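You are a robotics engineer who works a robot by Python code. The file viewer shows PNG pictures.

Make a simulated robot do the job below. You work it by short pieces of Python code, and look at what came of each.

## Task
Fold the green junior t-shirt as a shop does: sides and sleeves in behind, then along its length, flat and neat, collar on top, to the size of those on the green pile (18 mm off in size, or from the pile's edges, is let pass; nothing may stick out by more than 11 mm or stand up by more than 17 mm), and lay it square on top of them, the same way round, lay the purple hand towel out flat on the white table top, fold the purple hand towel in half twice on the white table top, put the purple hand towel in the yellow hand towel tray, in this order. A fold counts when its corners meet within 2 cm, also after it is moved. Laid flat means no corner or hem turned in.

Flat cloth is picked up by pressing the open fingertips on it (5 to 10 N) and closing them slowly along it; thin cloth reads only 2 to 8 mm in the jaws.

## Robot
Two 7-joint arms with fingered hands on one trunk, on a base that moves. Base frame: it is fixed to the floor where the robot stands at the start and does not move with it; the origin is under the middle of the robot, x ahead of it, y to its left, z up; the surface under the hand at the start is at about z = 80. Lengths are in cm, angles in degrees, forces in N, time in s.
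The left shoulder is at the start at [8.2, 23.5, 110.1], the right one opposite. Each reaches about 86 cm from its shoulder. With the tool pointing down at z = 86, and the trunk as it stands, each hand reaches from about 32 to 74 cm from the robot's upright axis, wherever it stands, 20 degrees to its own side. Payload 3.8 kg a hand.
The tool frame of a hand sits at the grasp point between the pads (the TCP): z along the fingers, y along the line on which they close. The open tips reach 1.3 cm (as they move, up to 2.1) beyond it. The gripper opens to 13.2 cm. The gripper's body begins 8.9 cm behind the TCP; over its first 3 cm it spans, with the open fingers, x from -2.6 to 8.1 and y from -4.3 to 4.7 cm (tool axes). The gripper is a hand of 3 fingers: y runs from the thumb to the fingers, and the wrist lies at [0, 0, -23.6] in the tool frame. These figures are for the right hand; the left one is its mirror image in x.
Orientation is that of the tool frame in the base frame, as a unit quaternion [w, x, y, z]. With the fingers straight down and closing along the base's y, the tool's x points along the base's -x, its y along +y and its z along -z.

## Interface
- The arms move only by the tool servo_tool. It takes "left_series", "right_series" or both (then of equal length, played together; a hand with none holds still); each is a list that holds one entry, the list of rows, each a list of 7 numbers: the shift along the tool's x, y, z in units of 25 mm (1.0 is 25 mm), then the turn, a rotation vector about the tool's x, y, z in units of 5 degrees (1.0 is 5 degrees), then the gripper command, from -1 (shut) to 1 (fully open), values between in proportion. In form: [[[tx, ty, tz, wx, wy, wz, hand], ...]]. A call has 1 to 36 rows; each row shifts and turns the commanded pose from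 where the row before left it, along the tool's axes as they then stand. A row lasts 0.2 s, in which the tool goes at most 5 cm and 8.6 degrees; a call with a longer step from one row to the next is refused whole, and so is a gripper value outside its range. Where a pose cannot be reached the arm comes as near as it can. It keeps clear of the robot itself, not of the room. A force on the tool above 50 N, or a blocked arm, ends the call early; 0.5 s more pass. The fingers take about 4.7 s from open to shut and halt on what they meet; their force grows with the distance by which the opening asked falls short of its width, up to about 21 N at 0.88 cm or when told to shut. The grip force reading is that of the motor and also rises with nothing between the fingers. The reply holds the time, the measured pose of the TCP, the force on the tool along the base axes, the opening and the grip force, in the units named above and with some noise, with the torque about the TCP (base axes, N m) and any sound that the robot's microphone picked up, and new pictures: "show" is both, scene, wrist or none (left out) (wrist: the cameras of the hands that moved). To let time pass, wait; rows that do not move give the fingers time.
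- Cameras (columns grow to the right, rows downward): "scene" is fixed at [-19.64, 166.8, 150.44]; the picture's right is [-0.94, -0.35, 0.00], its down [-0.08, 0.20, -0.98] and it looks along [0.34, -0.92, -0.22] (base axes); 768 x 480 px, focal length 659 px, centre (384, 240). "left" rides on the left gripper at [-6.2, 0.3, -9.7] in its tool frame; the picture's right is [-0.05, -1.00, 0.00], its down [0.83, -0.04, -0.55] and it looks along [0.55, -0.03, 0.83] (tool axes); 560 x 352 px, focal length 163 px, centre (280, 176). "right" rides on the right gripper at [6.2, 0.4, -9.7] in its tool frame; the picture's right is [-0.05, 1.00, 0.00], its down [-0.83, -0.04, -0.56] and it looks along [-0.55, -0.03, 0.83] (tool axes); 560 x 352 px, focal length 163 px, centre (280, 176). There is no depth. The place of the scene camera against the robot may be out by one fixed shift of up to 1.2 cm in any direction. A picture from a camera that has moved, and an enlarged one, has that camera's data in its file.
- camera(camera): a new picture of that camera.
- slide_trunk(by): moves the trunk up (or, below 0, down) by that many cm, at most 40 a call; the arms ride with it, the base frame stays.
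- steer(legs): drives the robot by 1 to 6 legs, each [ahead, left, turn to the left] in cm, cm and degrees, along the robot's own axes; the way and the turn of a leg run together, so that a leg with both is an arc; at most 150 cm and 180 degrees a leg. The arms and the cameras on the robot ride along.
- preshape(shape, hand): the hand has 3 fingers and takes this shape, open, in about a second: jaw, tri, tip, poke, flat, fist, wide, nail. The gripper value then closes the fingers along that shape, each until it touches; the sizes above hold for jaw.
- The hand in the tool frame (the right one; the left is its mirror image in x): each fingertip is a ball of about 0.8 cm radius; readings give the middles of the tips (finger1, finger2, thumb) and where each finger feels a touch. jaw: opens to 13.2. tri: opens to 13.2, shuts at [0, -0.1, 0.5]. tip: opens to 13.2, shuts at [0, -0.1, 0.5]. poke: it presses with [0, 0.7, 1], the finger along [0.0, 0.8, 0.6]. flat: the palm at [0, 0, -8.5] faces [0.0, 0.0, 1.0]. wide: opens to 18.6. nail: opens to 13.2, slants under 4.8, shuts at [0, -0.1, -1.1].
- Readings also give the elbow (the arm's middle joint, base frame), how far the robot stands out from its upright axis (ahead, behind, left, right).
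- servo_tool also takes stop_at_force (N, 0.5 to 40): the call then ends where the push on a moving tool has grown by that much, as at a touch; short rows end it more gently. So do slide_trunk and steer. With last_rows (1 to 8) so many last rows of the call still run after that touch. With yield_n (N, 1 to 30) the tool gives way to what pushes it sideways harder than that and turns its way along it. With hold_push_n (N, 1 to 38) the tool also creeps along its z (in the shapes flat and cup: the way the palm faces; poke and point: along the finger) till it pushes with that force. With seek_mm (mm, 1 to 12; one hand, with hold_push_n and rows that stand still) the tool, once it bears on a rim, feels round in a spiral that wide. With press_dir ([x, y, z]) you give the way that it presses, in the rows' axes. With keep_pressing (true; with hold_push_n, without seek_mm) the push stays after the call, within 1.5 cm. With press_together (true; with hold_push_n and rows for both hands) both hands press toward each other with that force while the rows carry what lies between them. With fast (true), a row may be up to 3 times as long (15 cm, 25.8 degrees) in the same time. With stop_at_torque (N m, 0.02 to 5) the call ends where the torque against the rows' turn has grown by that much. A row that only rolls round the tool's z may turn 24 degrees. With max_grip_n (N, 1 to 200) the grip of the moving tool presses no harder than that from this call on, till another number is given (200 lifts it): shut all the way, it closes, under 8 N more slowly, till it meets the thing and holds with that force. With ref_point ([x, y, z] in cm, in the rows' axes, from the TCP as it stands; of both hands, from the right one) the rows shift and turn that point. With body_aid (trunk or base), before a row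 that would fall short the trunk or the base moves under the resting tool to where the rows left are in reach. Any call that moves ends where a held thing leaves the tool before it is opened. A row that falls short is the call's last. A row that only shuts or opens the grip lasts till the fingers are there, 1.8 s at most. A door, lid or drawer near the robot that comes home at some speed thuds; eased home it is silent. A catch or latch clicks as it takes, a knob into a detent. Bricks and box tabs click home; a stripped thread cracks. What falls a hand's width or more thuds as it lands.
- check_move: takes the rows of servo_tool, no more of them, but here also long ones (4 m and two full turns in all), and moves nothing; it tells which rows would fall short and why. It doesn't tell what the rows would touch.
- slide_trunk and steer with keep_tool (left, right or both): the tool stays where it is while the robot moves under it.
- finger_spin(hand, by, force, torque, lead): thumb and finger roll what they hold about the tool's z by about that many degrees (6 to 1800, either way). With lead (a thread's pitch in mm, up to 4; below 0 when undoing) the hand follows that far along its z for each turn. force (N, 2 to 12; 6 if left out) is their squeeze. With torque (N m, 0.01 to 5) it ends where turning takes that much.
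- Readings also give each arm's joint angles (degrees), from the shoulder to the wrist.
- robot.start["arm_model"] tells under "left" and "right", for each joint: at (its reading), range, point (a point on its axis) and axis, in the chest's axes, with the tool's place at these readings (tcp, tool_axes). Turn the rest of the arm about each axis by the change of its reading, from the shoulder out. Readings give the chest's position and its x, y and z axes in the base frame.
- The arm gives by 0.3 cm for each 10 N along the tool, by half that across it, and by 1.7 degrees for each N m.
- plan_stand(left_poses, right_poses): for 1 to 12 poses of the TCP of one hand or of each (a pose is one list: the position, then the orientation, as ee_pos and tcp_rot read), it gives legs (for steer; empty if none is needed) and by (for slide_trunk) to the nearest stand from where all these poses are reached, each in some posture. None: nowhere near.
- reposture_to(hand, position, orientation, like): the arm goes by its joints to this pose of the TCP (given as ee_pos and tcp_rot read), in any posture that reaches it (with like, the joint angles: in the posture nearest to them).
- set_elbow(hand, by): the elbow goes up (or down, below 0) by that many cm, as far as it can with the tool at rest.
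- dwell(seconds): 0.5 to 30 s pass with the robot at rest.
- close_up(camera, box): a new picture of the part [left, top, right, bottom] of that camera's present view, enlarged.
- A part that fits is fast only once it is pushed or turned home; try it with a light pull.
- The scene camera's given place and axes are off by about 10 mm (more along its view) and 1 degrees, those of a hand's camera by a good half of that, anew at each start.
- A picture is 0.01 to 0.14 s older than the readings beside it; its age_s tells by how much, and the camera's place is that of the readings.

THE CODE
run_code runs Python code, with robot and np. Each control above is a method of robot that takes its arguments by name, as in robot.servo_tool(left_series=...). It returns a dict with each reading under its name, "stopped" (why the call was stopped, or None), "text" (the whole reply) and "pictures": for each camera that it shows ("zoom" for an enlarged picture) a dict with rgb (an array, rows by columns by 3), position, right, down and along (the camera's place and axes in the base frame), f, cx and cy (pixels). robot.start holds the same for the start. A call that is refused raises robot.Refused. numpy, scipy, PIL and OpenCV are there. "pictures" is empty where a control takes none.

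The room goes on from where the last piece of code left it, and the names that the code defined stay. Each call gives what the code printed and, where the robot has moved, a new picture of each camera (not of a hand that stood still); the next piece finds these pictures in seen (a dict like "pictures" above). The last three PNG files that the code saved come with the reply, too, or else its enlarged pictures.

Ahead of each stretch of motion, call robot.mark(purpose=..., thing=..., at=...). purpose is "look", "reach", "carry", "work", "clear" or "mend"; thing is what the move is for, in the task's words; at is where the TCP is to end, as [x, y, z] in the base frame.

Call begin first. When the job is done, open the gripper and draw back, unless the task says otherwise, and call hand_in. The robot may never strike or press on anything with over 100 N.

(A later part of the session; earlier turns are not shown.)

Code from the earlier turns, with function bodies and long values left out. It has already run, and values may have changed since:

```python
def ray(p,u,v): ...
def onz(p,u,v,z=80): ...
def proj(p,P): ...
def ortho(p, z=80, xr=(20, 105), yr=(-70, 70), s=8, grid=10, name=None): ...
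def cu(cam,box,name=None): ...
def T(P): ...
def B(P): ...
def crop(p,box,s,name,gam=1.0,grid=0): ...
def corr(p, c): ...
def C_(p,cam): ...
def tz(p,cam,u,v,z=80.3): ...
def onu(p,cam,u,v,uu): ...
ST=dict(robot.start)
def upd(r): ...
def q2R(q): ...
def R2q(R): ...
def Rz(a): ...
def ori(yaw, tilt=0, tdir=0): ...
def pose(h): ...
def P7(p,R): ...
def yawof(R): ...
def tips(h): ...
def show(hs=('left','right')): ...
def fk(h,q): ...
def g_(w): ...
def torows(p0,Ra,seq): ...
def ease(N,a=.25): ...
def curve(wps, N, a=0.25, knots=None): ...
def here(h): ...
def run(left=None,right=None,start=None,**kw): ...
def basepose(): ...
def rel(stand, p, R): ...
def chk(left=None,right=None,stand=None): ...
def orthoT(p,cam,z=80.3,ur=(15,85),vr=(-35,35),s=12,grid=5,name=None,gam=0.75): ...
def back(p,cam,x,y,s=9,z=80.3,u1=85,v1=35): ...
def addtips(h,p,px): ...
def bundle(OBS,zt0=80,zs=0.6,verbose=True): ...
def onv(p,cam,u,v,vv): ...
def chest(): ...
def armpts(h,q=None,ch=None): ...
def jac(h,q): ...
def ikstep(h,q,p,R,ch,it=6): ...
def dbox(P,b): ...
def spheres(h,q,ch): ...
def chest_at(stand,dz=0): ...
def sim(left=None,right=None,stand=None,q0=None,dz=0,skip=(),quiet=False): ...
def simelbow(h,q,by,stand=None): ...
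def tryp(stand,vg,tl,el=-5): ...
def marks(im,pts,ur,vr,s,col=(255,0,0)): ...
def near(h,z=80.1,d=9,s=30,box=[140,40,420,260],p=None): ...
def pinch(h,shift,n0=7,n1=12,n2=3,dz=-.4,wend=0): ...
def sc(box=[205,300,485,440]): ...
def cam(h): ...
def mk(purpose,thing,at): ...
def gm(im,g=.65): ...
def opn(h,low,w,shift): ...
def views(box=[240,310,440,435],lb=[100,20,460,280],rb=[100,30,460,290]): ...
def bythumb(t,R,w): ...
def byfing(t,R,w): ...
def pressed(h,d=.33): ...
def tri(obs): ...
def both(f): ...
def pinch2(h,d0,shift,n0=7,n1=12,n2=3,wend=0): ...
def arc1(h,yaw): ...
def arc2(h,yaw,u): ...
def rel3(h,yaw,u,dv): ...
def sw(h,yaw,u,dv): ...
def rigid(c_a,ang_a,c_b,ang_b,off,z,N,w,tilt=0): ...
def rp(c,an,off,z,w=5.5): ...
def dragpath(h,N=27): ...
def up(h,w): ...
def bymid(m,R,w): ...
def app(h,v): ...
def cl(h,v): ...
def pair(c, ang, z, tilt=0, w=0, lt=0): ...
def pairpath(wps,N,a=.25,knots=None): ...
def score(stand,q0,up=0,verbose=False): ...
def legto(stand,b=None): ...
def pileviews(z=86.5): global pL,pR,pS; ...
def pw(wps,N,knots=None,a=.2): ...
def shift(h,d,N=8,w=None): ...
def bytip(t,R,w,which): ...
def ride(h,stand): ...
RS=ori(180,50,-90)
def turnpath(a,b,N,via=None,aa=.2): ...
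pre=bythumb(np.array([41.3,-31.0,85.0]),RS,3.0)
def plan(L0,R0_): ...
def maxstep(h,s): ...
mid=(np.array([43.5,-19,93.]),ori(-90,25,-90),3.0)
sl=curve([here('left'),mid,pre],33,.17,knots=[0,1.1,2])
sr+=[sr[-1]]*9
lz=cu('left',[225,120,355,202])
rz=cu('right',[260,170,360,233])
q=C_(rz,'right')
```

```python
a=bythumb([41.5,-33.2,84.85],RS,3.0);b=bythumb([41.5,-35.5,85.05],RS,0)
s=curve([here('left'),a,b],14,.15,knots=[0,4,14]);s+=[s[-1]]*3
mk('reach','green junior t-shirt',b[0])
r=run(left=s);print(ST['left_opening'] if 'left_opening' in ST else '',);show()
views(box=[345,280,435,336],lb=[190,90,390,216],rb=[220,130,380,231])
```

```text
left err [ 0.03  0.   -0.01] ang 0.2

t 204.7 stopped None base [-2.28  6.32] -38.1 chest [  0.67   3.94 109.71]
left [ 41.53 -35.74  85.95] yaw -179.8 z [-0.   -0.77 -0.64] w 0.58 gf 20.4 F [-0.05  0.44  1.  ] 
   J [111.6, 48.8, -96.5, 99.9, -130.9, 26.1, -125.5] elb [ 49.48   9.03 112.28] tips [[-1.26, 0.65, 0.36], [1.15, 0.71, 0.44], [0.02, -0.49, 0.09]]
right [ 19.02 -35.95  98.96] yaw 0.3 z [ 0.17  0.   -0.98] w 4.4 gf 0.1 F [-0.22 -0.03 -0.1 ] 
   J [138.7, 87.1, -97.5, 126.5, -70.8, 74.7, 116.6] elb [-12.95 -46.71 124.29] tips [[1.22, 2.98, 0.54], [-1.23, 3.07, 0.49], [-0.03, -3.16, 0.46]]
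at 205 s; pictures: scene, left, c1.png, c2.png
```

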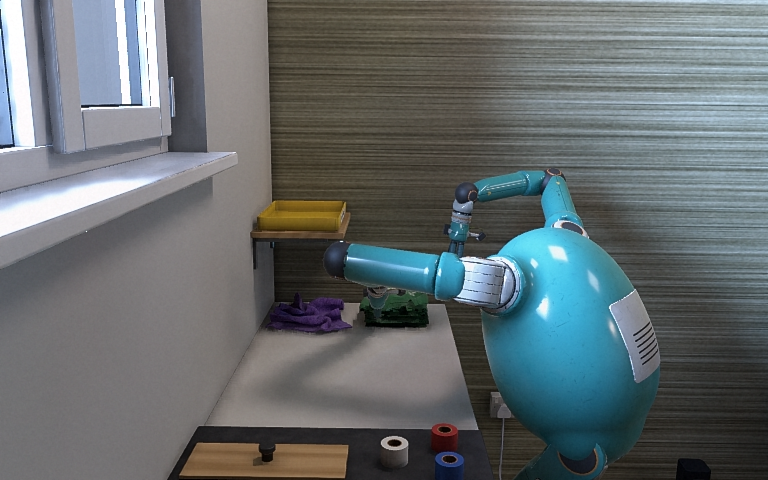

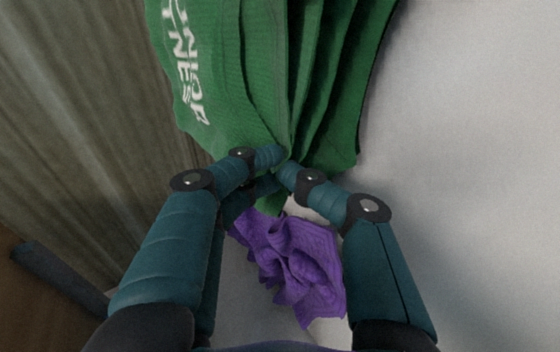

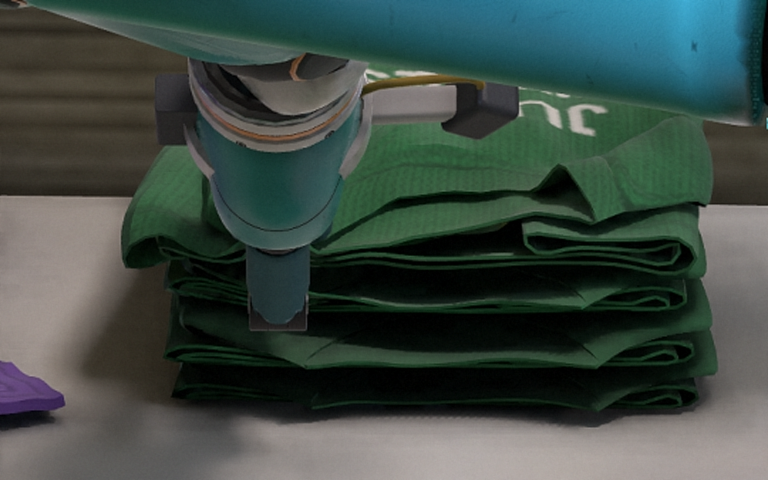

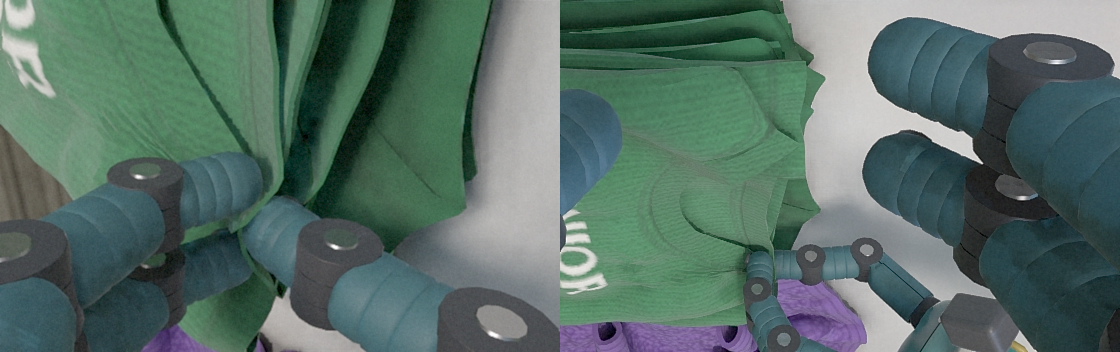

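```python
p,R,_=here('left')
s=curve([(p,R,0),(p+[-.3,0,.8],R,0),(p+[-2.2,0,.6],R,0)],8)
mk('work','green junior t-shirt',s[-1][0])
r=run(left=s);show()
views(box=[345,280,435,336],lb=[190,60,390,216],rb=[100,110,330,255])
```

```text
left err [-0.01 -0.    0.03] ang 0.2
t 207.3 stopped None base [-2.28  6.32] -38.1 chest [  0.68   3.94 109.71]
left [ 39.32 -35.74  86.58] yaw -179.7 z [ 0.   -0.77 -0.64] w 0.54 gf 21.0 F [0.73 0.26 0.6 ] 
   J [110.9, 48.1, -94.1, 103.1, -133.9, 30.3, -122.1] elb [ 49.31   8.65 112.02] tips [[-1.19, 0.7, 0.29], [1.2, 0.66, 0.28], [0.02, -0.49, 0.09]]
right [ 19.02 -35.95  98.96] yaw 0.3 z [ 0.17  0.   -0.98] w 4.4 gf 0.2 F [-0.28  0.1  -0.1 ] 
   J [138.7, 87.1, -97.5, 126.5, -70.8, 74.7, 116.6] elb [-12.95 -46.71 124.29] tips [[1.22, 2.98, 0.54], [-1.23, 3.07, 0.49], [-0.03, -3.16, 0.46]]
at 208 s; pictures: scene, left, c1.png, c2.png
```

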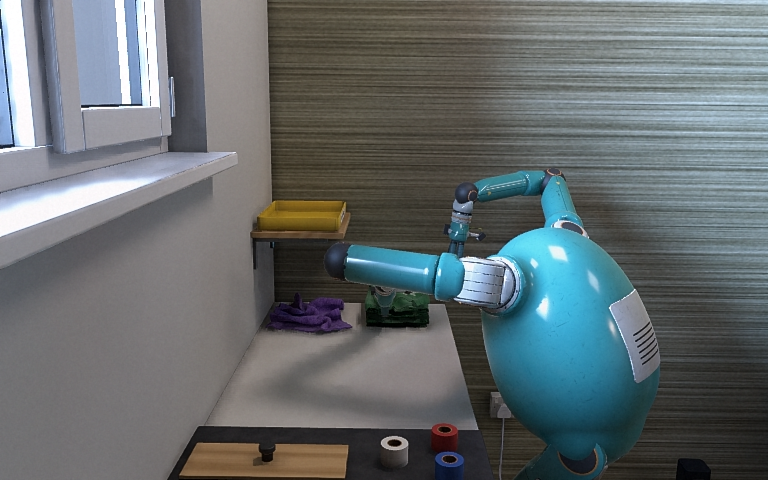

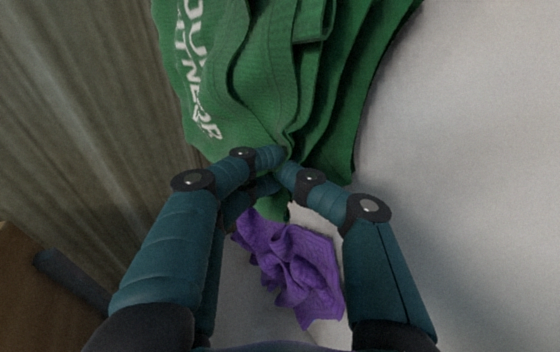

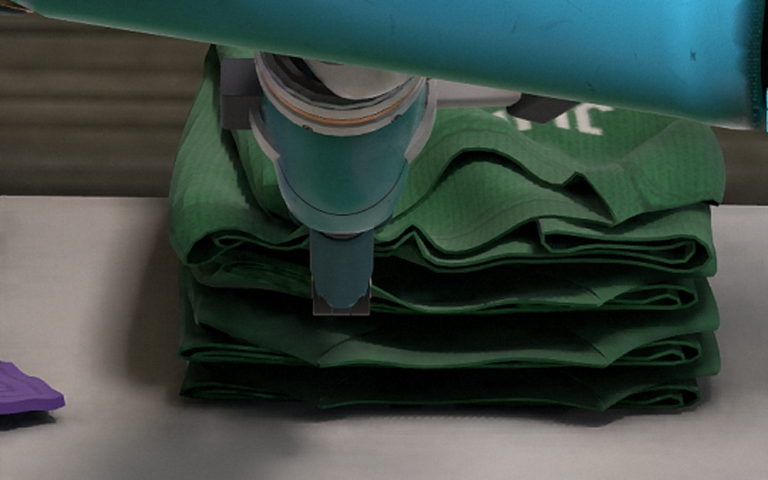

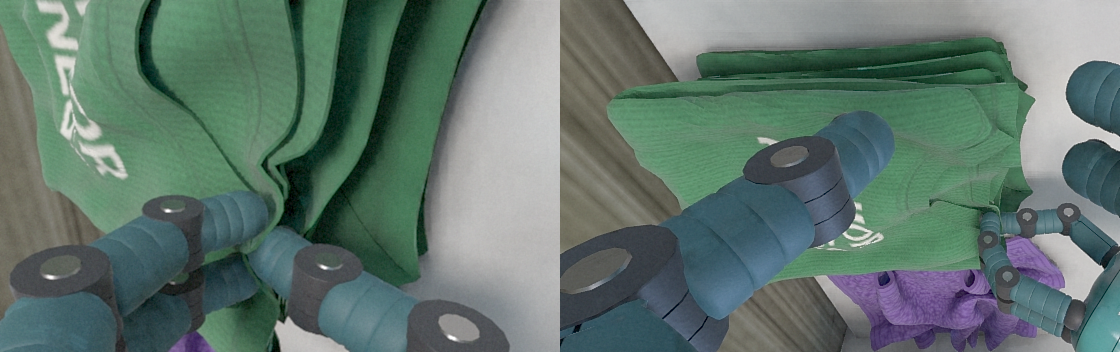

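```python
t0=np.array([39.3,-35.5,85.65])
a=bythumb(t0+[0,.6,-.45],RS,2.0);b=bythumb([39.3,-31.5,85.0],RS,3.0)
s=curve([(*pose('left'),.5),a,b],12,.15,knots=[0,6,12])
mk('clear','green junior t-shirt',b[0])
r=run(left=s);show()
views(box=[345,280,435,336],lb=[170,40,390,216],rb=[100,110,330,255])
```

```text
left err [-0.05 -0.04 -0.03] ang 0.4
t 210.6 stopped None base [-2.28  6.32] -38.1 chest [  0.67   3.94 109.71]
left [ 39.25 -32.75  87.03] yaw 179.8 z [-0.01 -0.77 -0.64] w 2.86 gf 0.0 F [-0.01 -0.32  0.5 ] 
   J [109.9, 53.1, -93.4, 109.5, -135.8, 31.3, -121.5] elb [ 50.12  11.46 112.3 ] tips [[-1.12, 2.28, 0.6], [1.2, 2.38, 0.42], [0.01, -2.42, 0.39]]
right [ 19.02 -35.96  98.96] yaw 0.3 z [ 0.17  0.   -0.98] w 4.4 gf 0.1 F [-0.15  0.16 -0.1 ] 
   J [138.7, 87.1, -97.5, 126.5, -70.8, 74.7, 116.6] elb [-12.95 -46.71 124.29] tips [[1.22, 2.98, 0.54], [-1.23, 3.07, 0.49], [-0.03, -3.16, 0.46]]
at 211 s; pictures: scene, left, c1.png, c2.png
```

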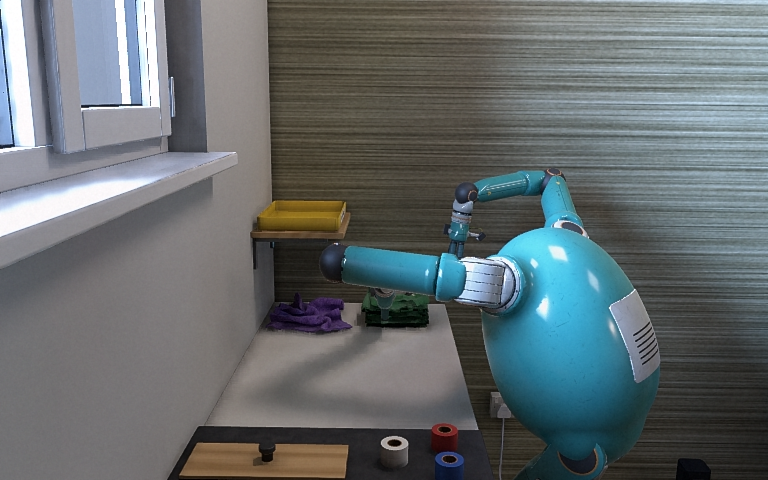

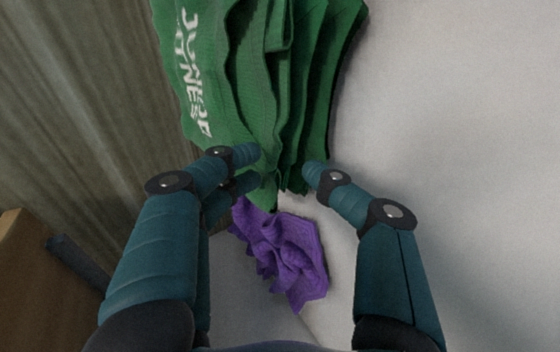

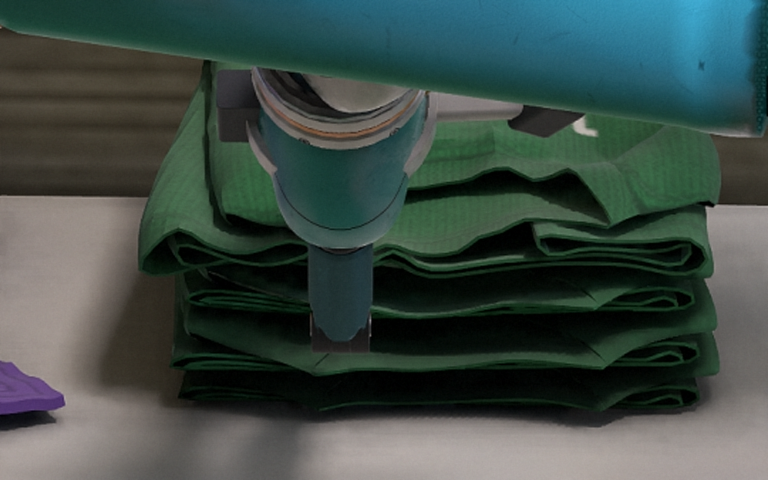

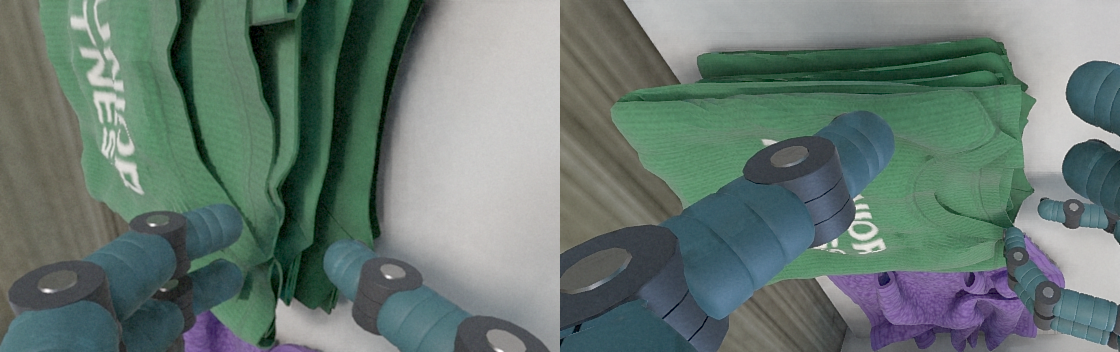

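```python
pS=cu('scene',[353,295,401,325]);crop(pS,[0,0,768,480],1.5,'c1.png',.5,40)
lz=cu('left',[200,100,360,230]);crop(lz,[0,0,560,352],2,'c2.png',.6,20)
rz=cu('right',[110,130,310,256]);crop(rz,[0,0,560,352],2,'c3.png',.7,20)
```

```text
at 211 s; pictures: c1.png, c2.png, c3.png
```

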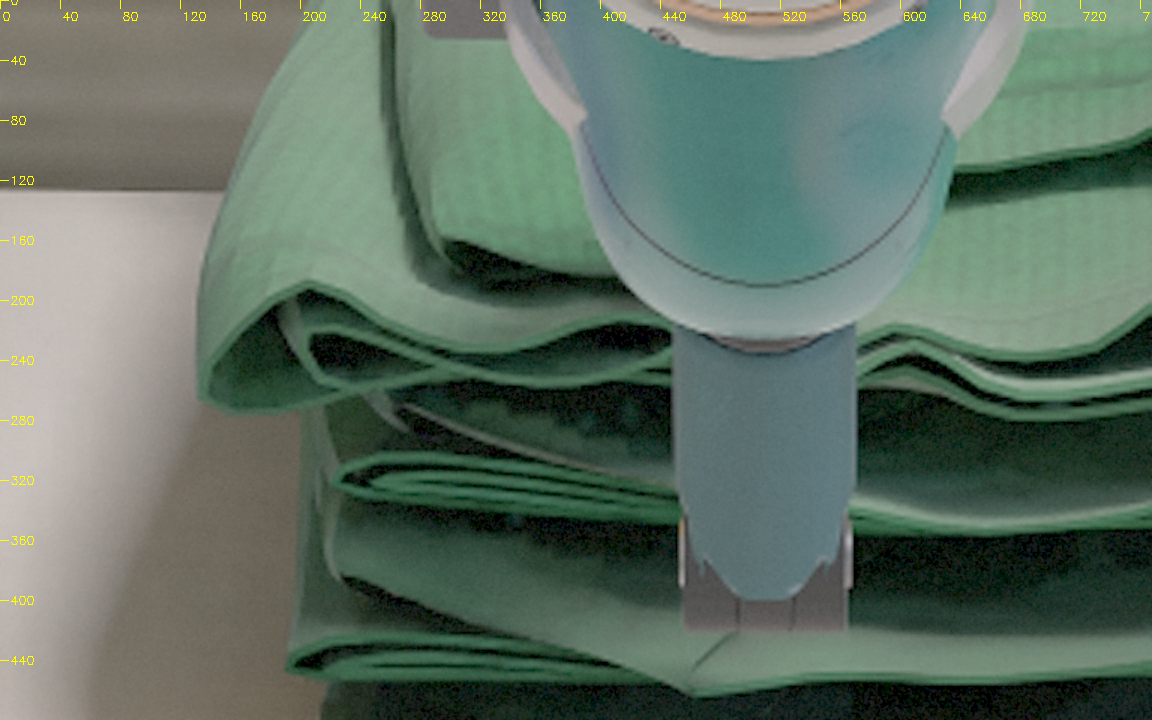

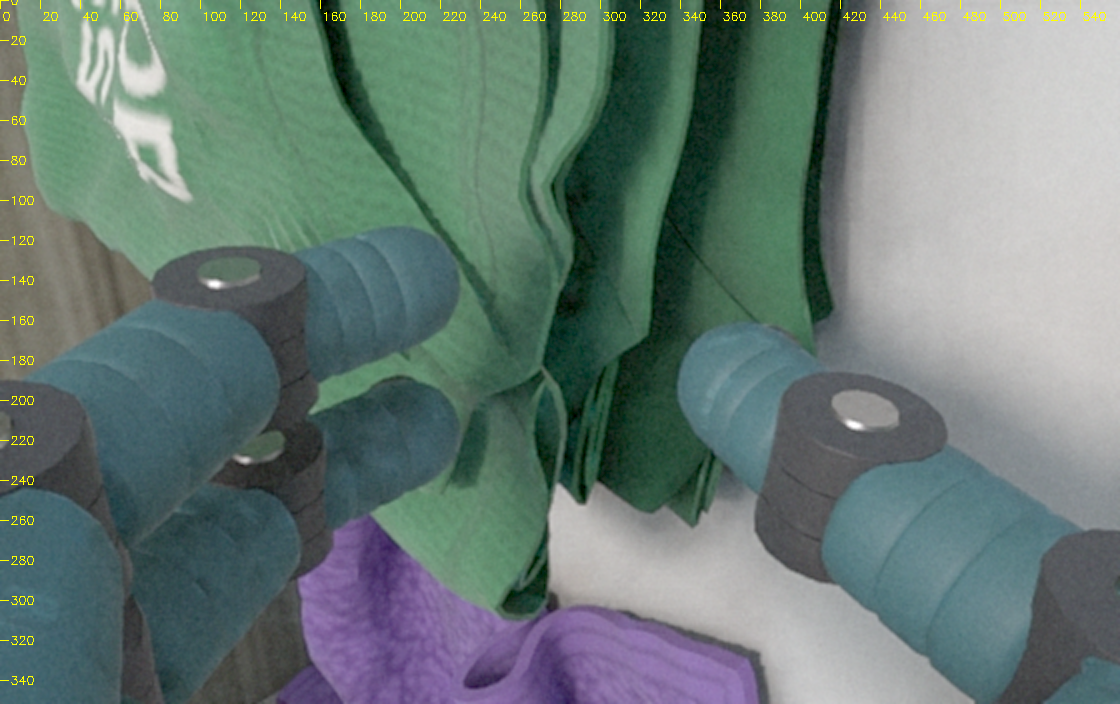

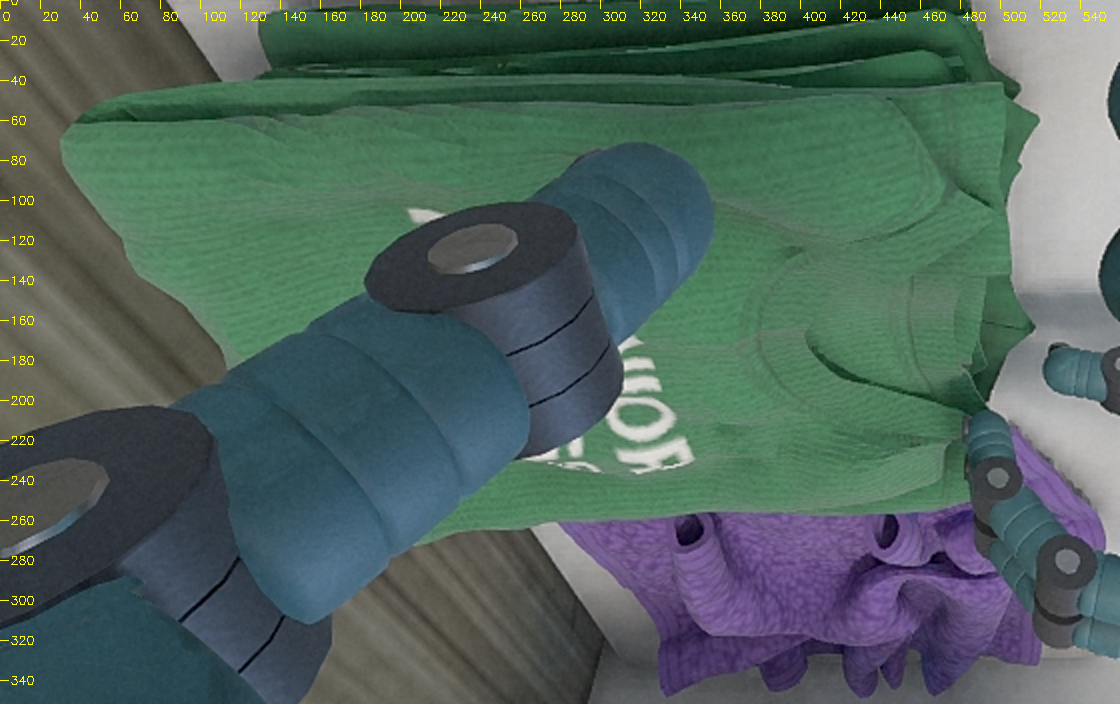

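```python
RK=ori(180,45,-90)
a=bythumb([41.9,-34.0,87.3],RK,3.2)
m=bythumb([40.8,-31.8,86.6],ori(180,47.5,-90),3.1)
s=curve([here('left'),m,a],8,.25)
sim(left=s)
mk('reach','green junior t-shirt',a[0])
r=run(left=s);print(tips('left'))
pS=cu('scene',[353,290,401,320]);crop(pS,[0,0,768,480],1.5,'c1.png',.5,40)
lz=cu('left',[230,120,350,195]);crop(lz,[0,0,560,352],2,'c2.png',.6,20)
rz=cu('right',[240,175,330,232]);crop(rz,[0,0,560,352],2,'c3.png',.7,20)
```

```text
left ikerr 0.0 q [ 121.   49. -101.   99. -111.   27. -137.] elb [ 48.49   8.23 117.16] {} 
    qmin [ 111.   49. -101.   99. -135.   27. -137.] qmax [ 121.   53.  -94.  109. -111.   31. -122.]
  arm-arm (17.9, 7, 'cam', 'palm')
left err [ 0.12  0.05 -0.04] ang 0.2
[[ 40.81 -37.52  90.54]
 [ 43.28 -37.55  90.5 ]
 [ 41.94 -33.94  87.3 ]]
at 213 s; pictures: scene, left, c1.png, c2.png, c3.png
```

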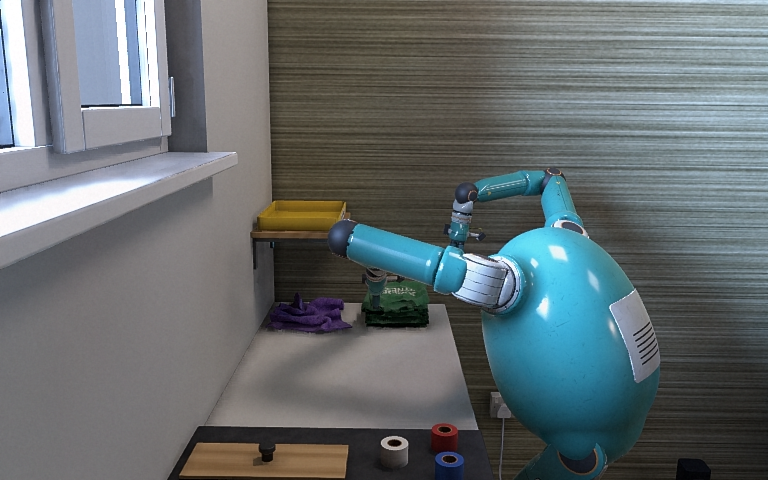

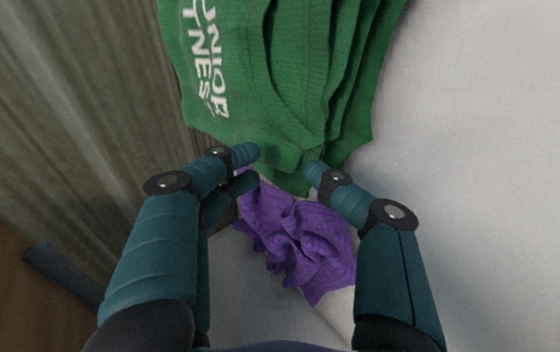

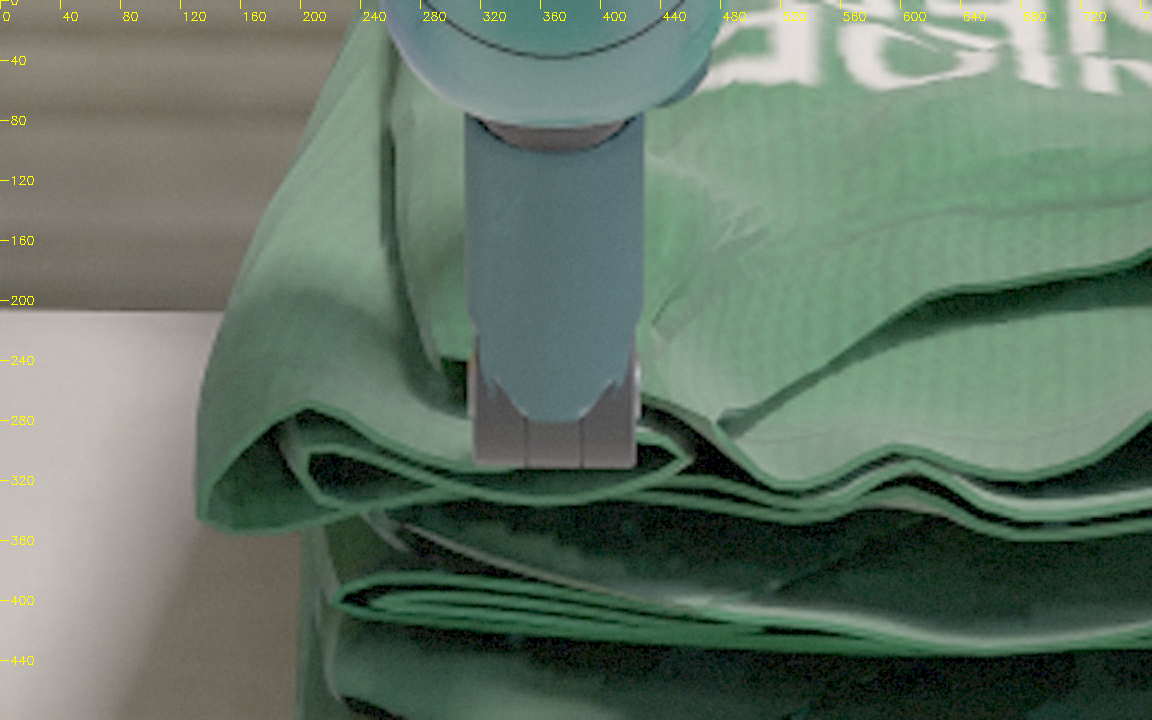

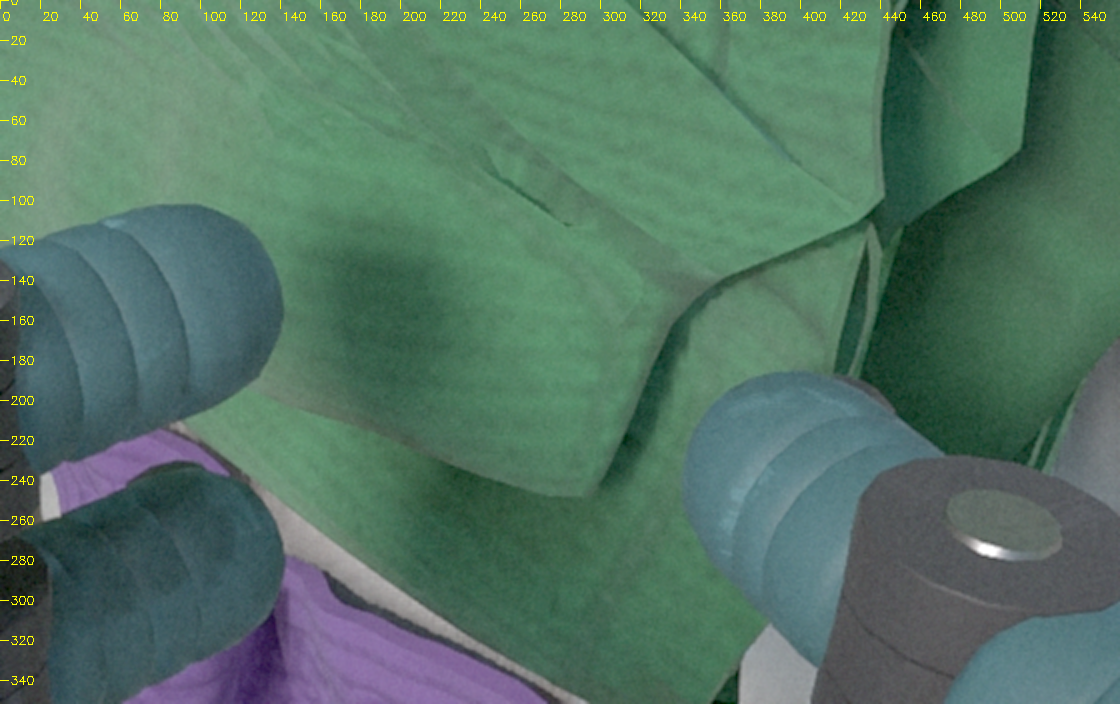

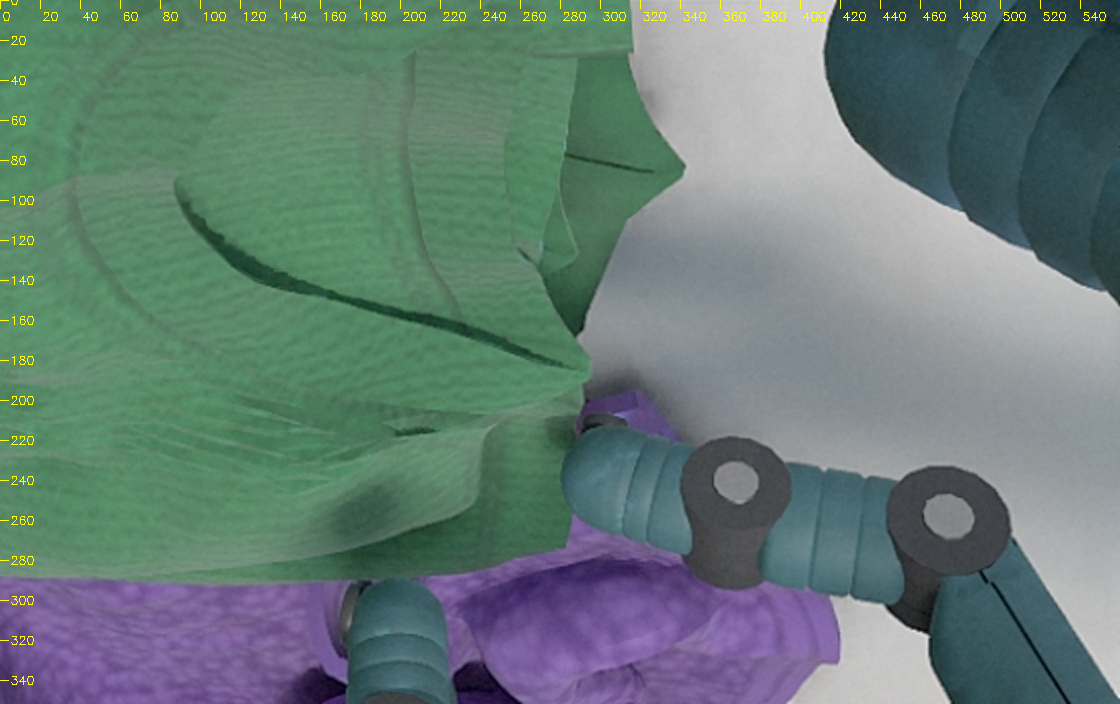

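```python
print('corner',tri([('left',lz,295,246),('right',rz,238,250),('scene',pS,293,242)]))
print('mid',tri([('left',lz,343,152),('right',rz,243,215)]))
print('neck',tri([('left',lz,432,106),('right',rz,292,186),('scene',pS,482,290)]))
print('flap tip',tri([('left',lz,436,112),('scene',pS,461,306)]))
print('thumb',tri([('left',lz,395,238),('right',rz,308,240)]))
print('hem edge',tri([('left',lz,417,185),('right',rz,288,215)]))
```

```text
corner (array([ 43.53, -36.34,  86.59]), [0.18, 0.25, 0.25])
mid (array([ 41.85, -36.07,  86.14]), [0.33, 0.33])
neck (array([ 39.93, -34.29,  86.35]), [0.27, 0.37, 0.38])
flap tip (array([ 40.15, -34.11,  85.98]), [0.18, 0.17])
thumb (array([ 42.17, -33.94,  87.18]), [0.17, 0.17])
hem edge (array([ 41.8 , -34.46,  86.23]), [0.37, 0.36])
at 213 s; pictures: none, as the robot has not moved
```

```python
a=bythumb([42.3,-34.4,86.1],RK,3.2);b=bythumb([42.3,-35.2,85.8],RK,3.2)
s=curve([here('left'),a,b],6,.25)
r=run(left=s);print(tips('left'),ST['left_force'] if 'left_force' in ST else '');show()
def look3(sb=[353,290,401,320],lb=[230,120,350,195],rb=[240,175,330,232]):
    global pS,lz,rz
    pS=cu('scene',sb);crop(pS,[0,0,768,480],1.5,'c1.png',.5,40)
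    lz=cu('left',lb);crop(lz,[0,0,560,352],2,'c2.png',.6,20)
    rz=cu('right',rb);crop(rz,[0,0,560,352],2,'c3.png',.7,20)
look3()
```

```text
left err [-0.02 -0.01  0.  ] ang 0.2
[[ 41.07 -38.79  89.08]
 [ 43.54 -38.81  89.04]
 [ 42.2  -35.21  85.84]] 
t 214.8 stopped None base [-2.28  6.32] -38.1 chest [  0.64   3.96 109.78]
left [ 42.28 -36.66  87.82] yaw -180.0 z [ 0.   -0.7  -0.71] w 3.02 gf 0.0 F [0.16 0.15 0.6 ] 
   J [119.9, 46.2, -102.0, 94.9, -110.5, 26.1, -138.3] elb [ 48.19   6.94 116.19] tips [[-1.21, 2.4, 0.6], [1.26, 2.39, 0.65], [-0.08, -2.43, 0.38]]
right [ 19.02 -35.95  98.96] yaw 0.3 z [ 0.17  0.   -0.98] w 4.4 gf 0.1 F [-0.24  0.51 -0.2 ] 
   J [138.6, 87.0, -97.6, 126.5, -70.9, 74.6, 116.6] elb [-12.96 -46.68 124.39] tips [[1.22, 2.98, 0.54], [-1.23, 3.07, 0.49], [-0.03, -3.16, 0.46]]
at 216 s; pictures: scene, left, c1.png, c2.png, c3.png
```

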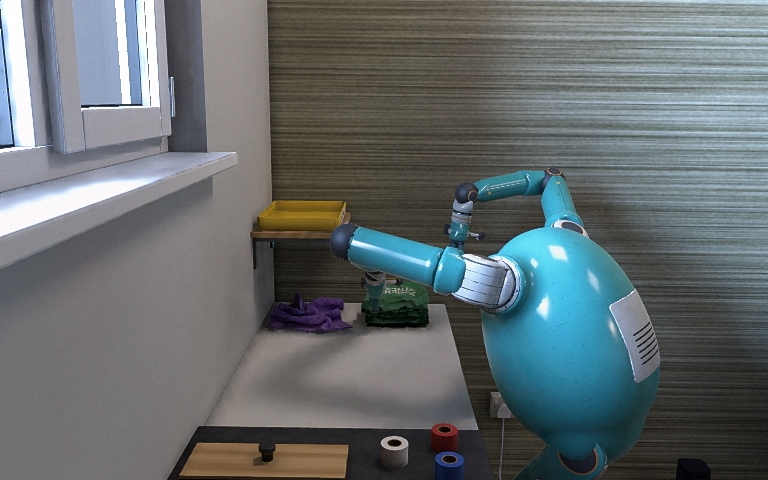

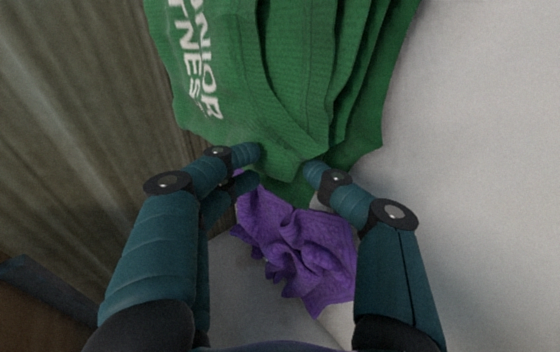

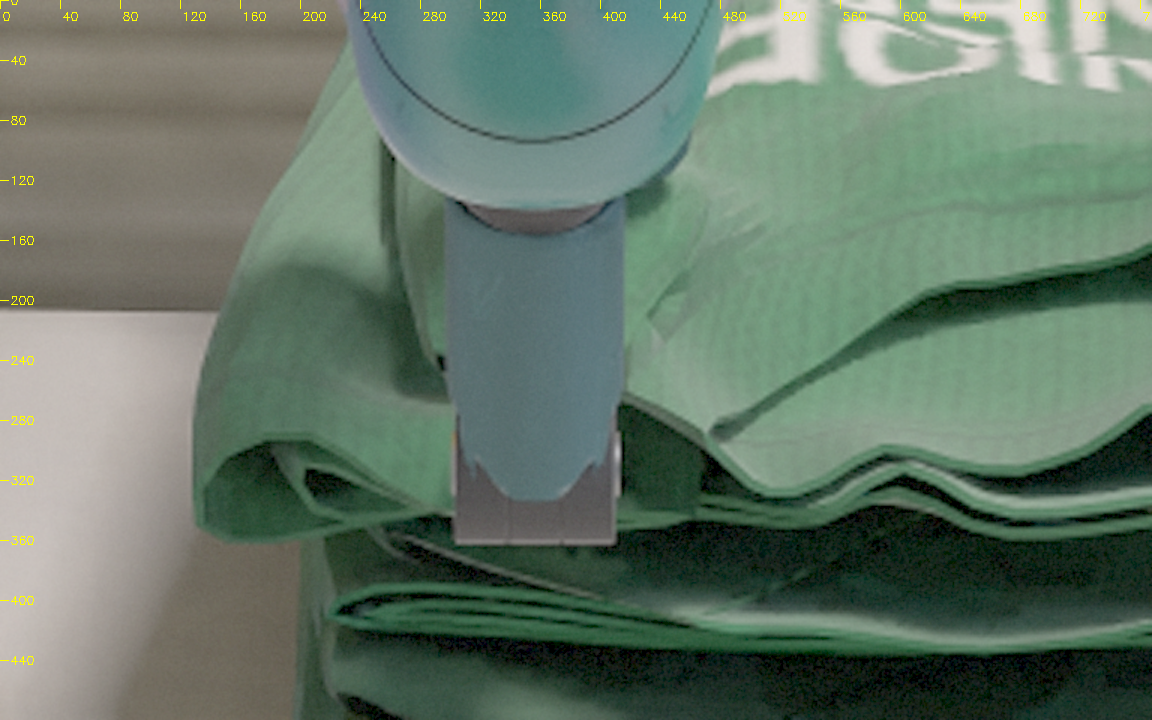

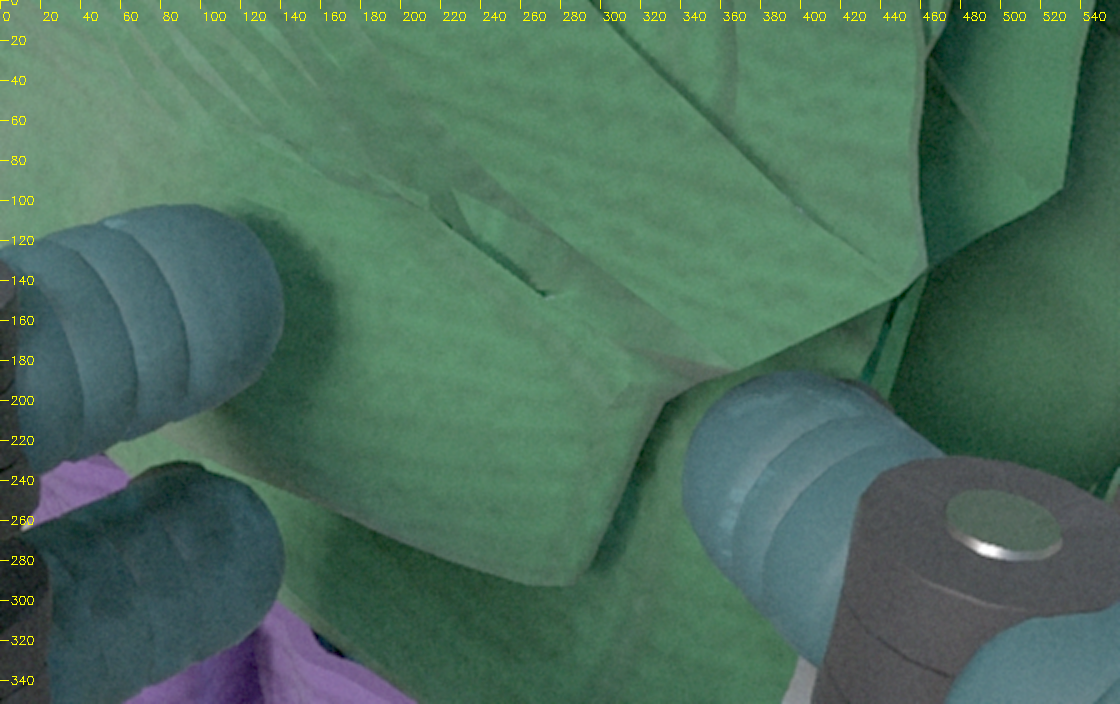

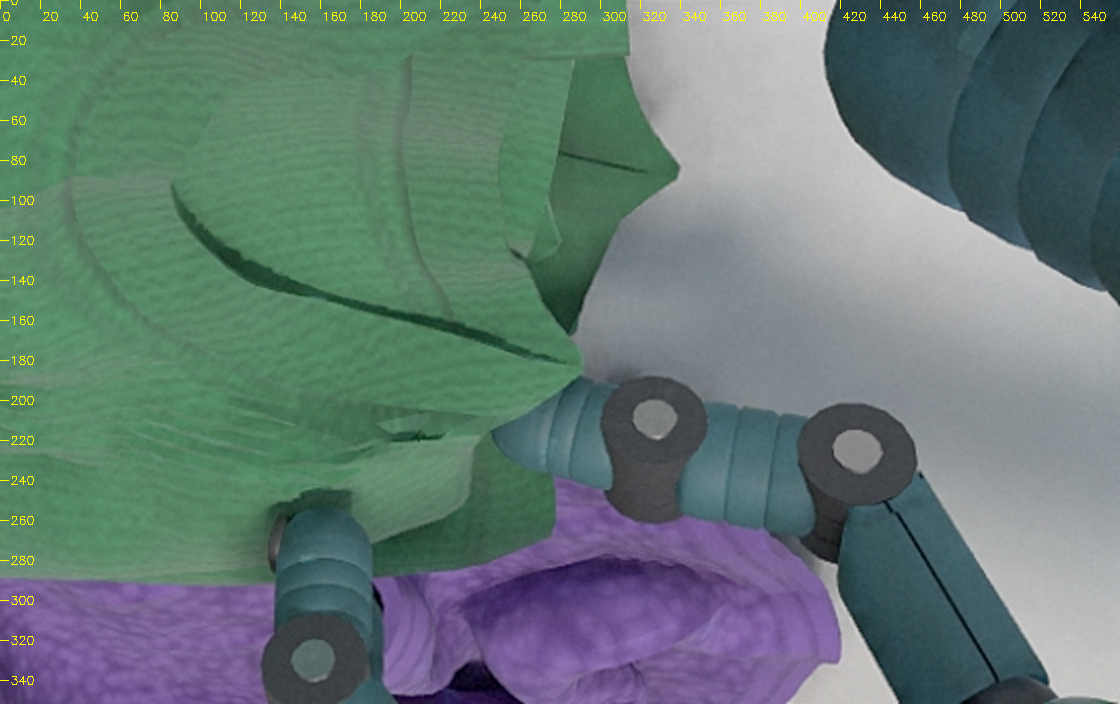

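```python
a=bythumb([42.3,-36.6,85.95],RK,3.0);b=bythumb([42.3,-37.6,86.3],RK,0)
s=curve([here('left'),a,b],12,.15,knots=[0,4,12]);s+=[s[-1]]*3
r=run(left=s);print(tips('left'));show()
look3(lb=[210,100,370,200],rb=[220,165,330,234])
```

```text
left err [-0.04 -0.06  0.08] ang 0.4
[[ 41.13 -38.97  87.72]
 [ 43.52 -38.86  87.78]
 [ 42.27 -37.5   86.44]]
t 222.2 stopped None base [-2.28  6.32] -38.1 chest [  0.64   3.96 109.78]
left [ 42.26 -37.97  87.26] yaw 179.8 z [ 0.   -0.71 -0.7 ] w 1.04 gf 21.4 F [ 0.03 -0.22  0.6 ] 
   J [119.1, 44.0, -101.7, 91.9, -110.4, 25.4, -138.9] elb [ 47.78   5.83 115.49] tips [[-1.13, 1.03, 0.38], [1.26, 0.99, 0.27], [0.01, -0.91, 0.24]]
right [ 19.02 -35.96  98.96] yaw 0.3 z [ 0.17  0.   -0.98] w 4.4 gf 0.2 F [-0.18  0.38 -0.3 ] 
   J [138.6, 87.0, -97.6, 126.5, -70.9, 74.6, 116.6] elb [-12.96 -46.68 124.39] tips [[1.22, 2.98, 0.54], [-1.23, 3.07, 0.49], [-0.03, -3.16, 0.46]]
at 223 s; pictures: scene, left, c1.png, c2.png, c3.png
```

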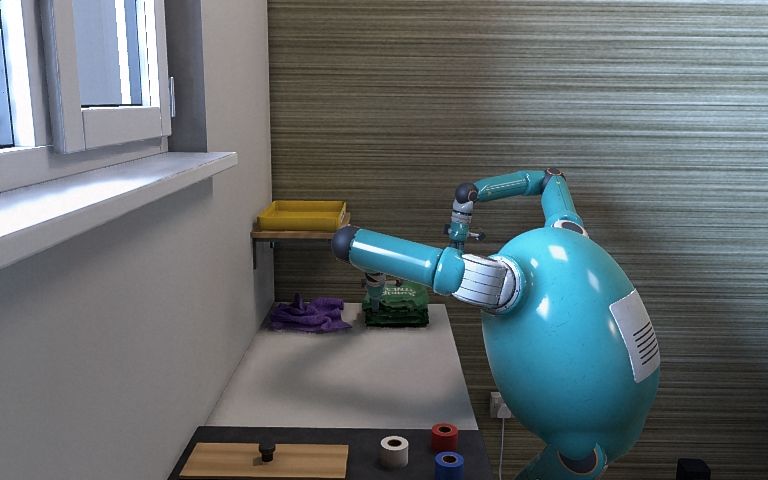

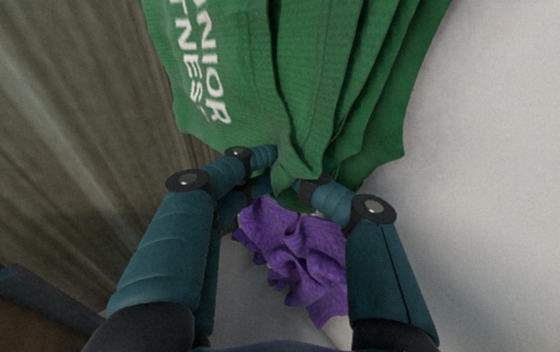

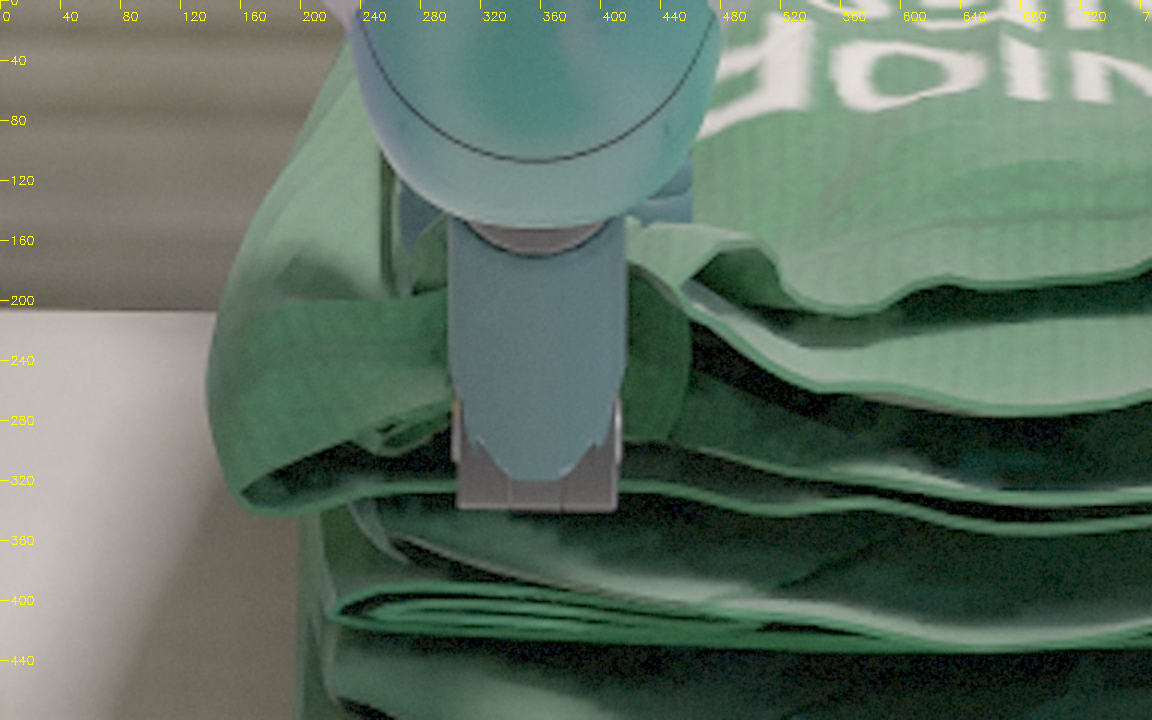

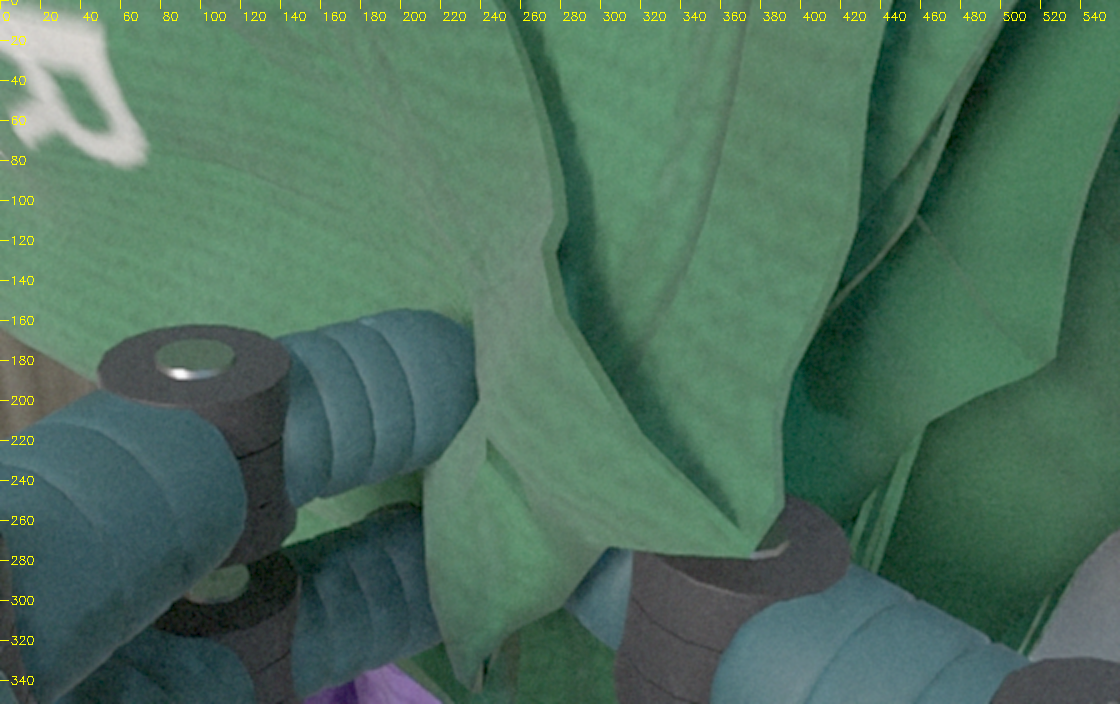

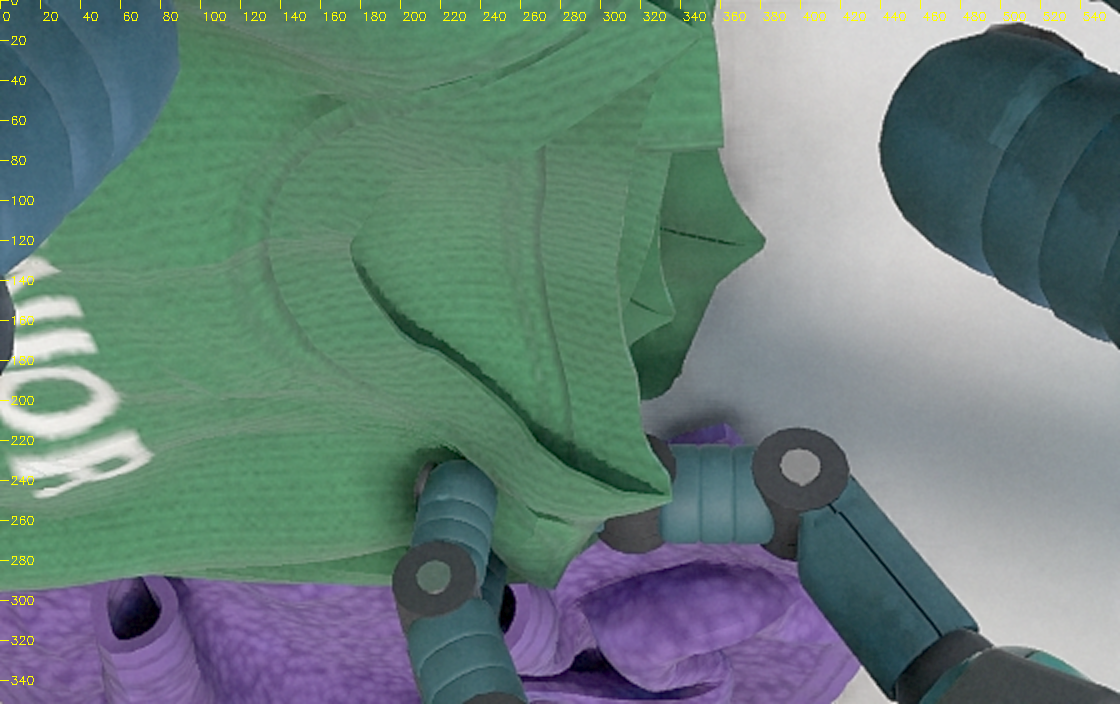

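```python
p,R,_=here('left')
s=curve([(p,R,0),(p+[.3,.6,3.0],R,0)],6)
mk('work','green junior t-shirt',s[-1][0])
r=run(left=s);show()
look3(sb=[350,283,440,339],lb=[170,40,410,190],rb=[110,130,330,268])
```

```text
left err [ 0.02 -0.01 -0.01] ang 0.0
t 225.1 stopped None base [-2.28  6.32] -38.1 chest [  0.64   3.96 109.78]
left [ 42.58 -37.39  90.25] yaw 179.8 z [ 0.   -0.71 -0.7 ] w 0.99 gf 21.0 F [-0.1  -0.28  0.  ] 
   J [122.1, 46.5, -101.2, 93.8, -105.1, 26.7, -142.5] elb [ 47.97   6.91 117.42] tips [[-1.13, 1.03, 0.38], [1.25, 1.06, 0.4], [0.01, -0.91, 0.24]]
right [ 19.02 -35.96  98.96] yaw 0.3 z [ 0.17  0.   -0.98] w 4.4 gf 0.1 F [-0.18  0.38 -0.3 ] 
   J [138.6, 87.0, -97.6, 126.5, -70.9, 74.6, 116.6] elb [-12.96 -46.68 124.39] tips [[1.22, 2.98, 0.54], [-1.23, 3.07, 0.49], [-0.03, -3.16, 0.46]]
at 226 s; pictures: scene, left, c1.png, c2.png, c3.png
```

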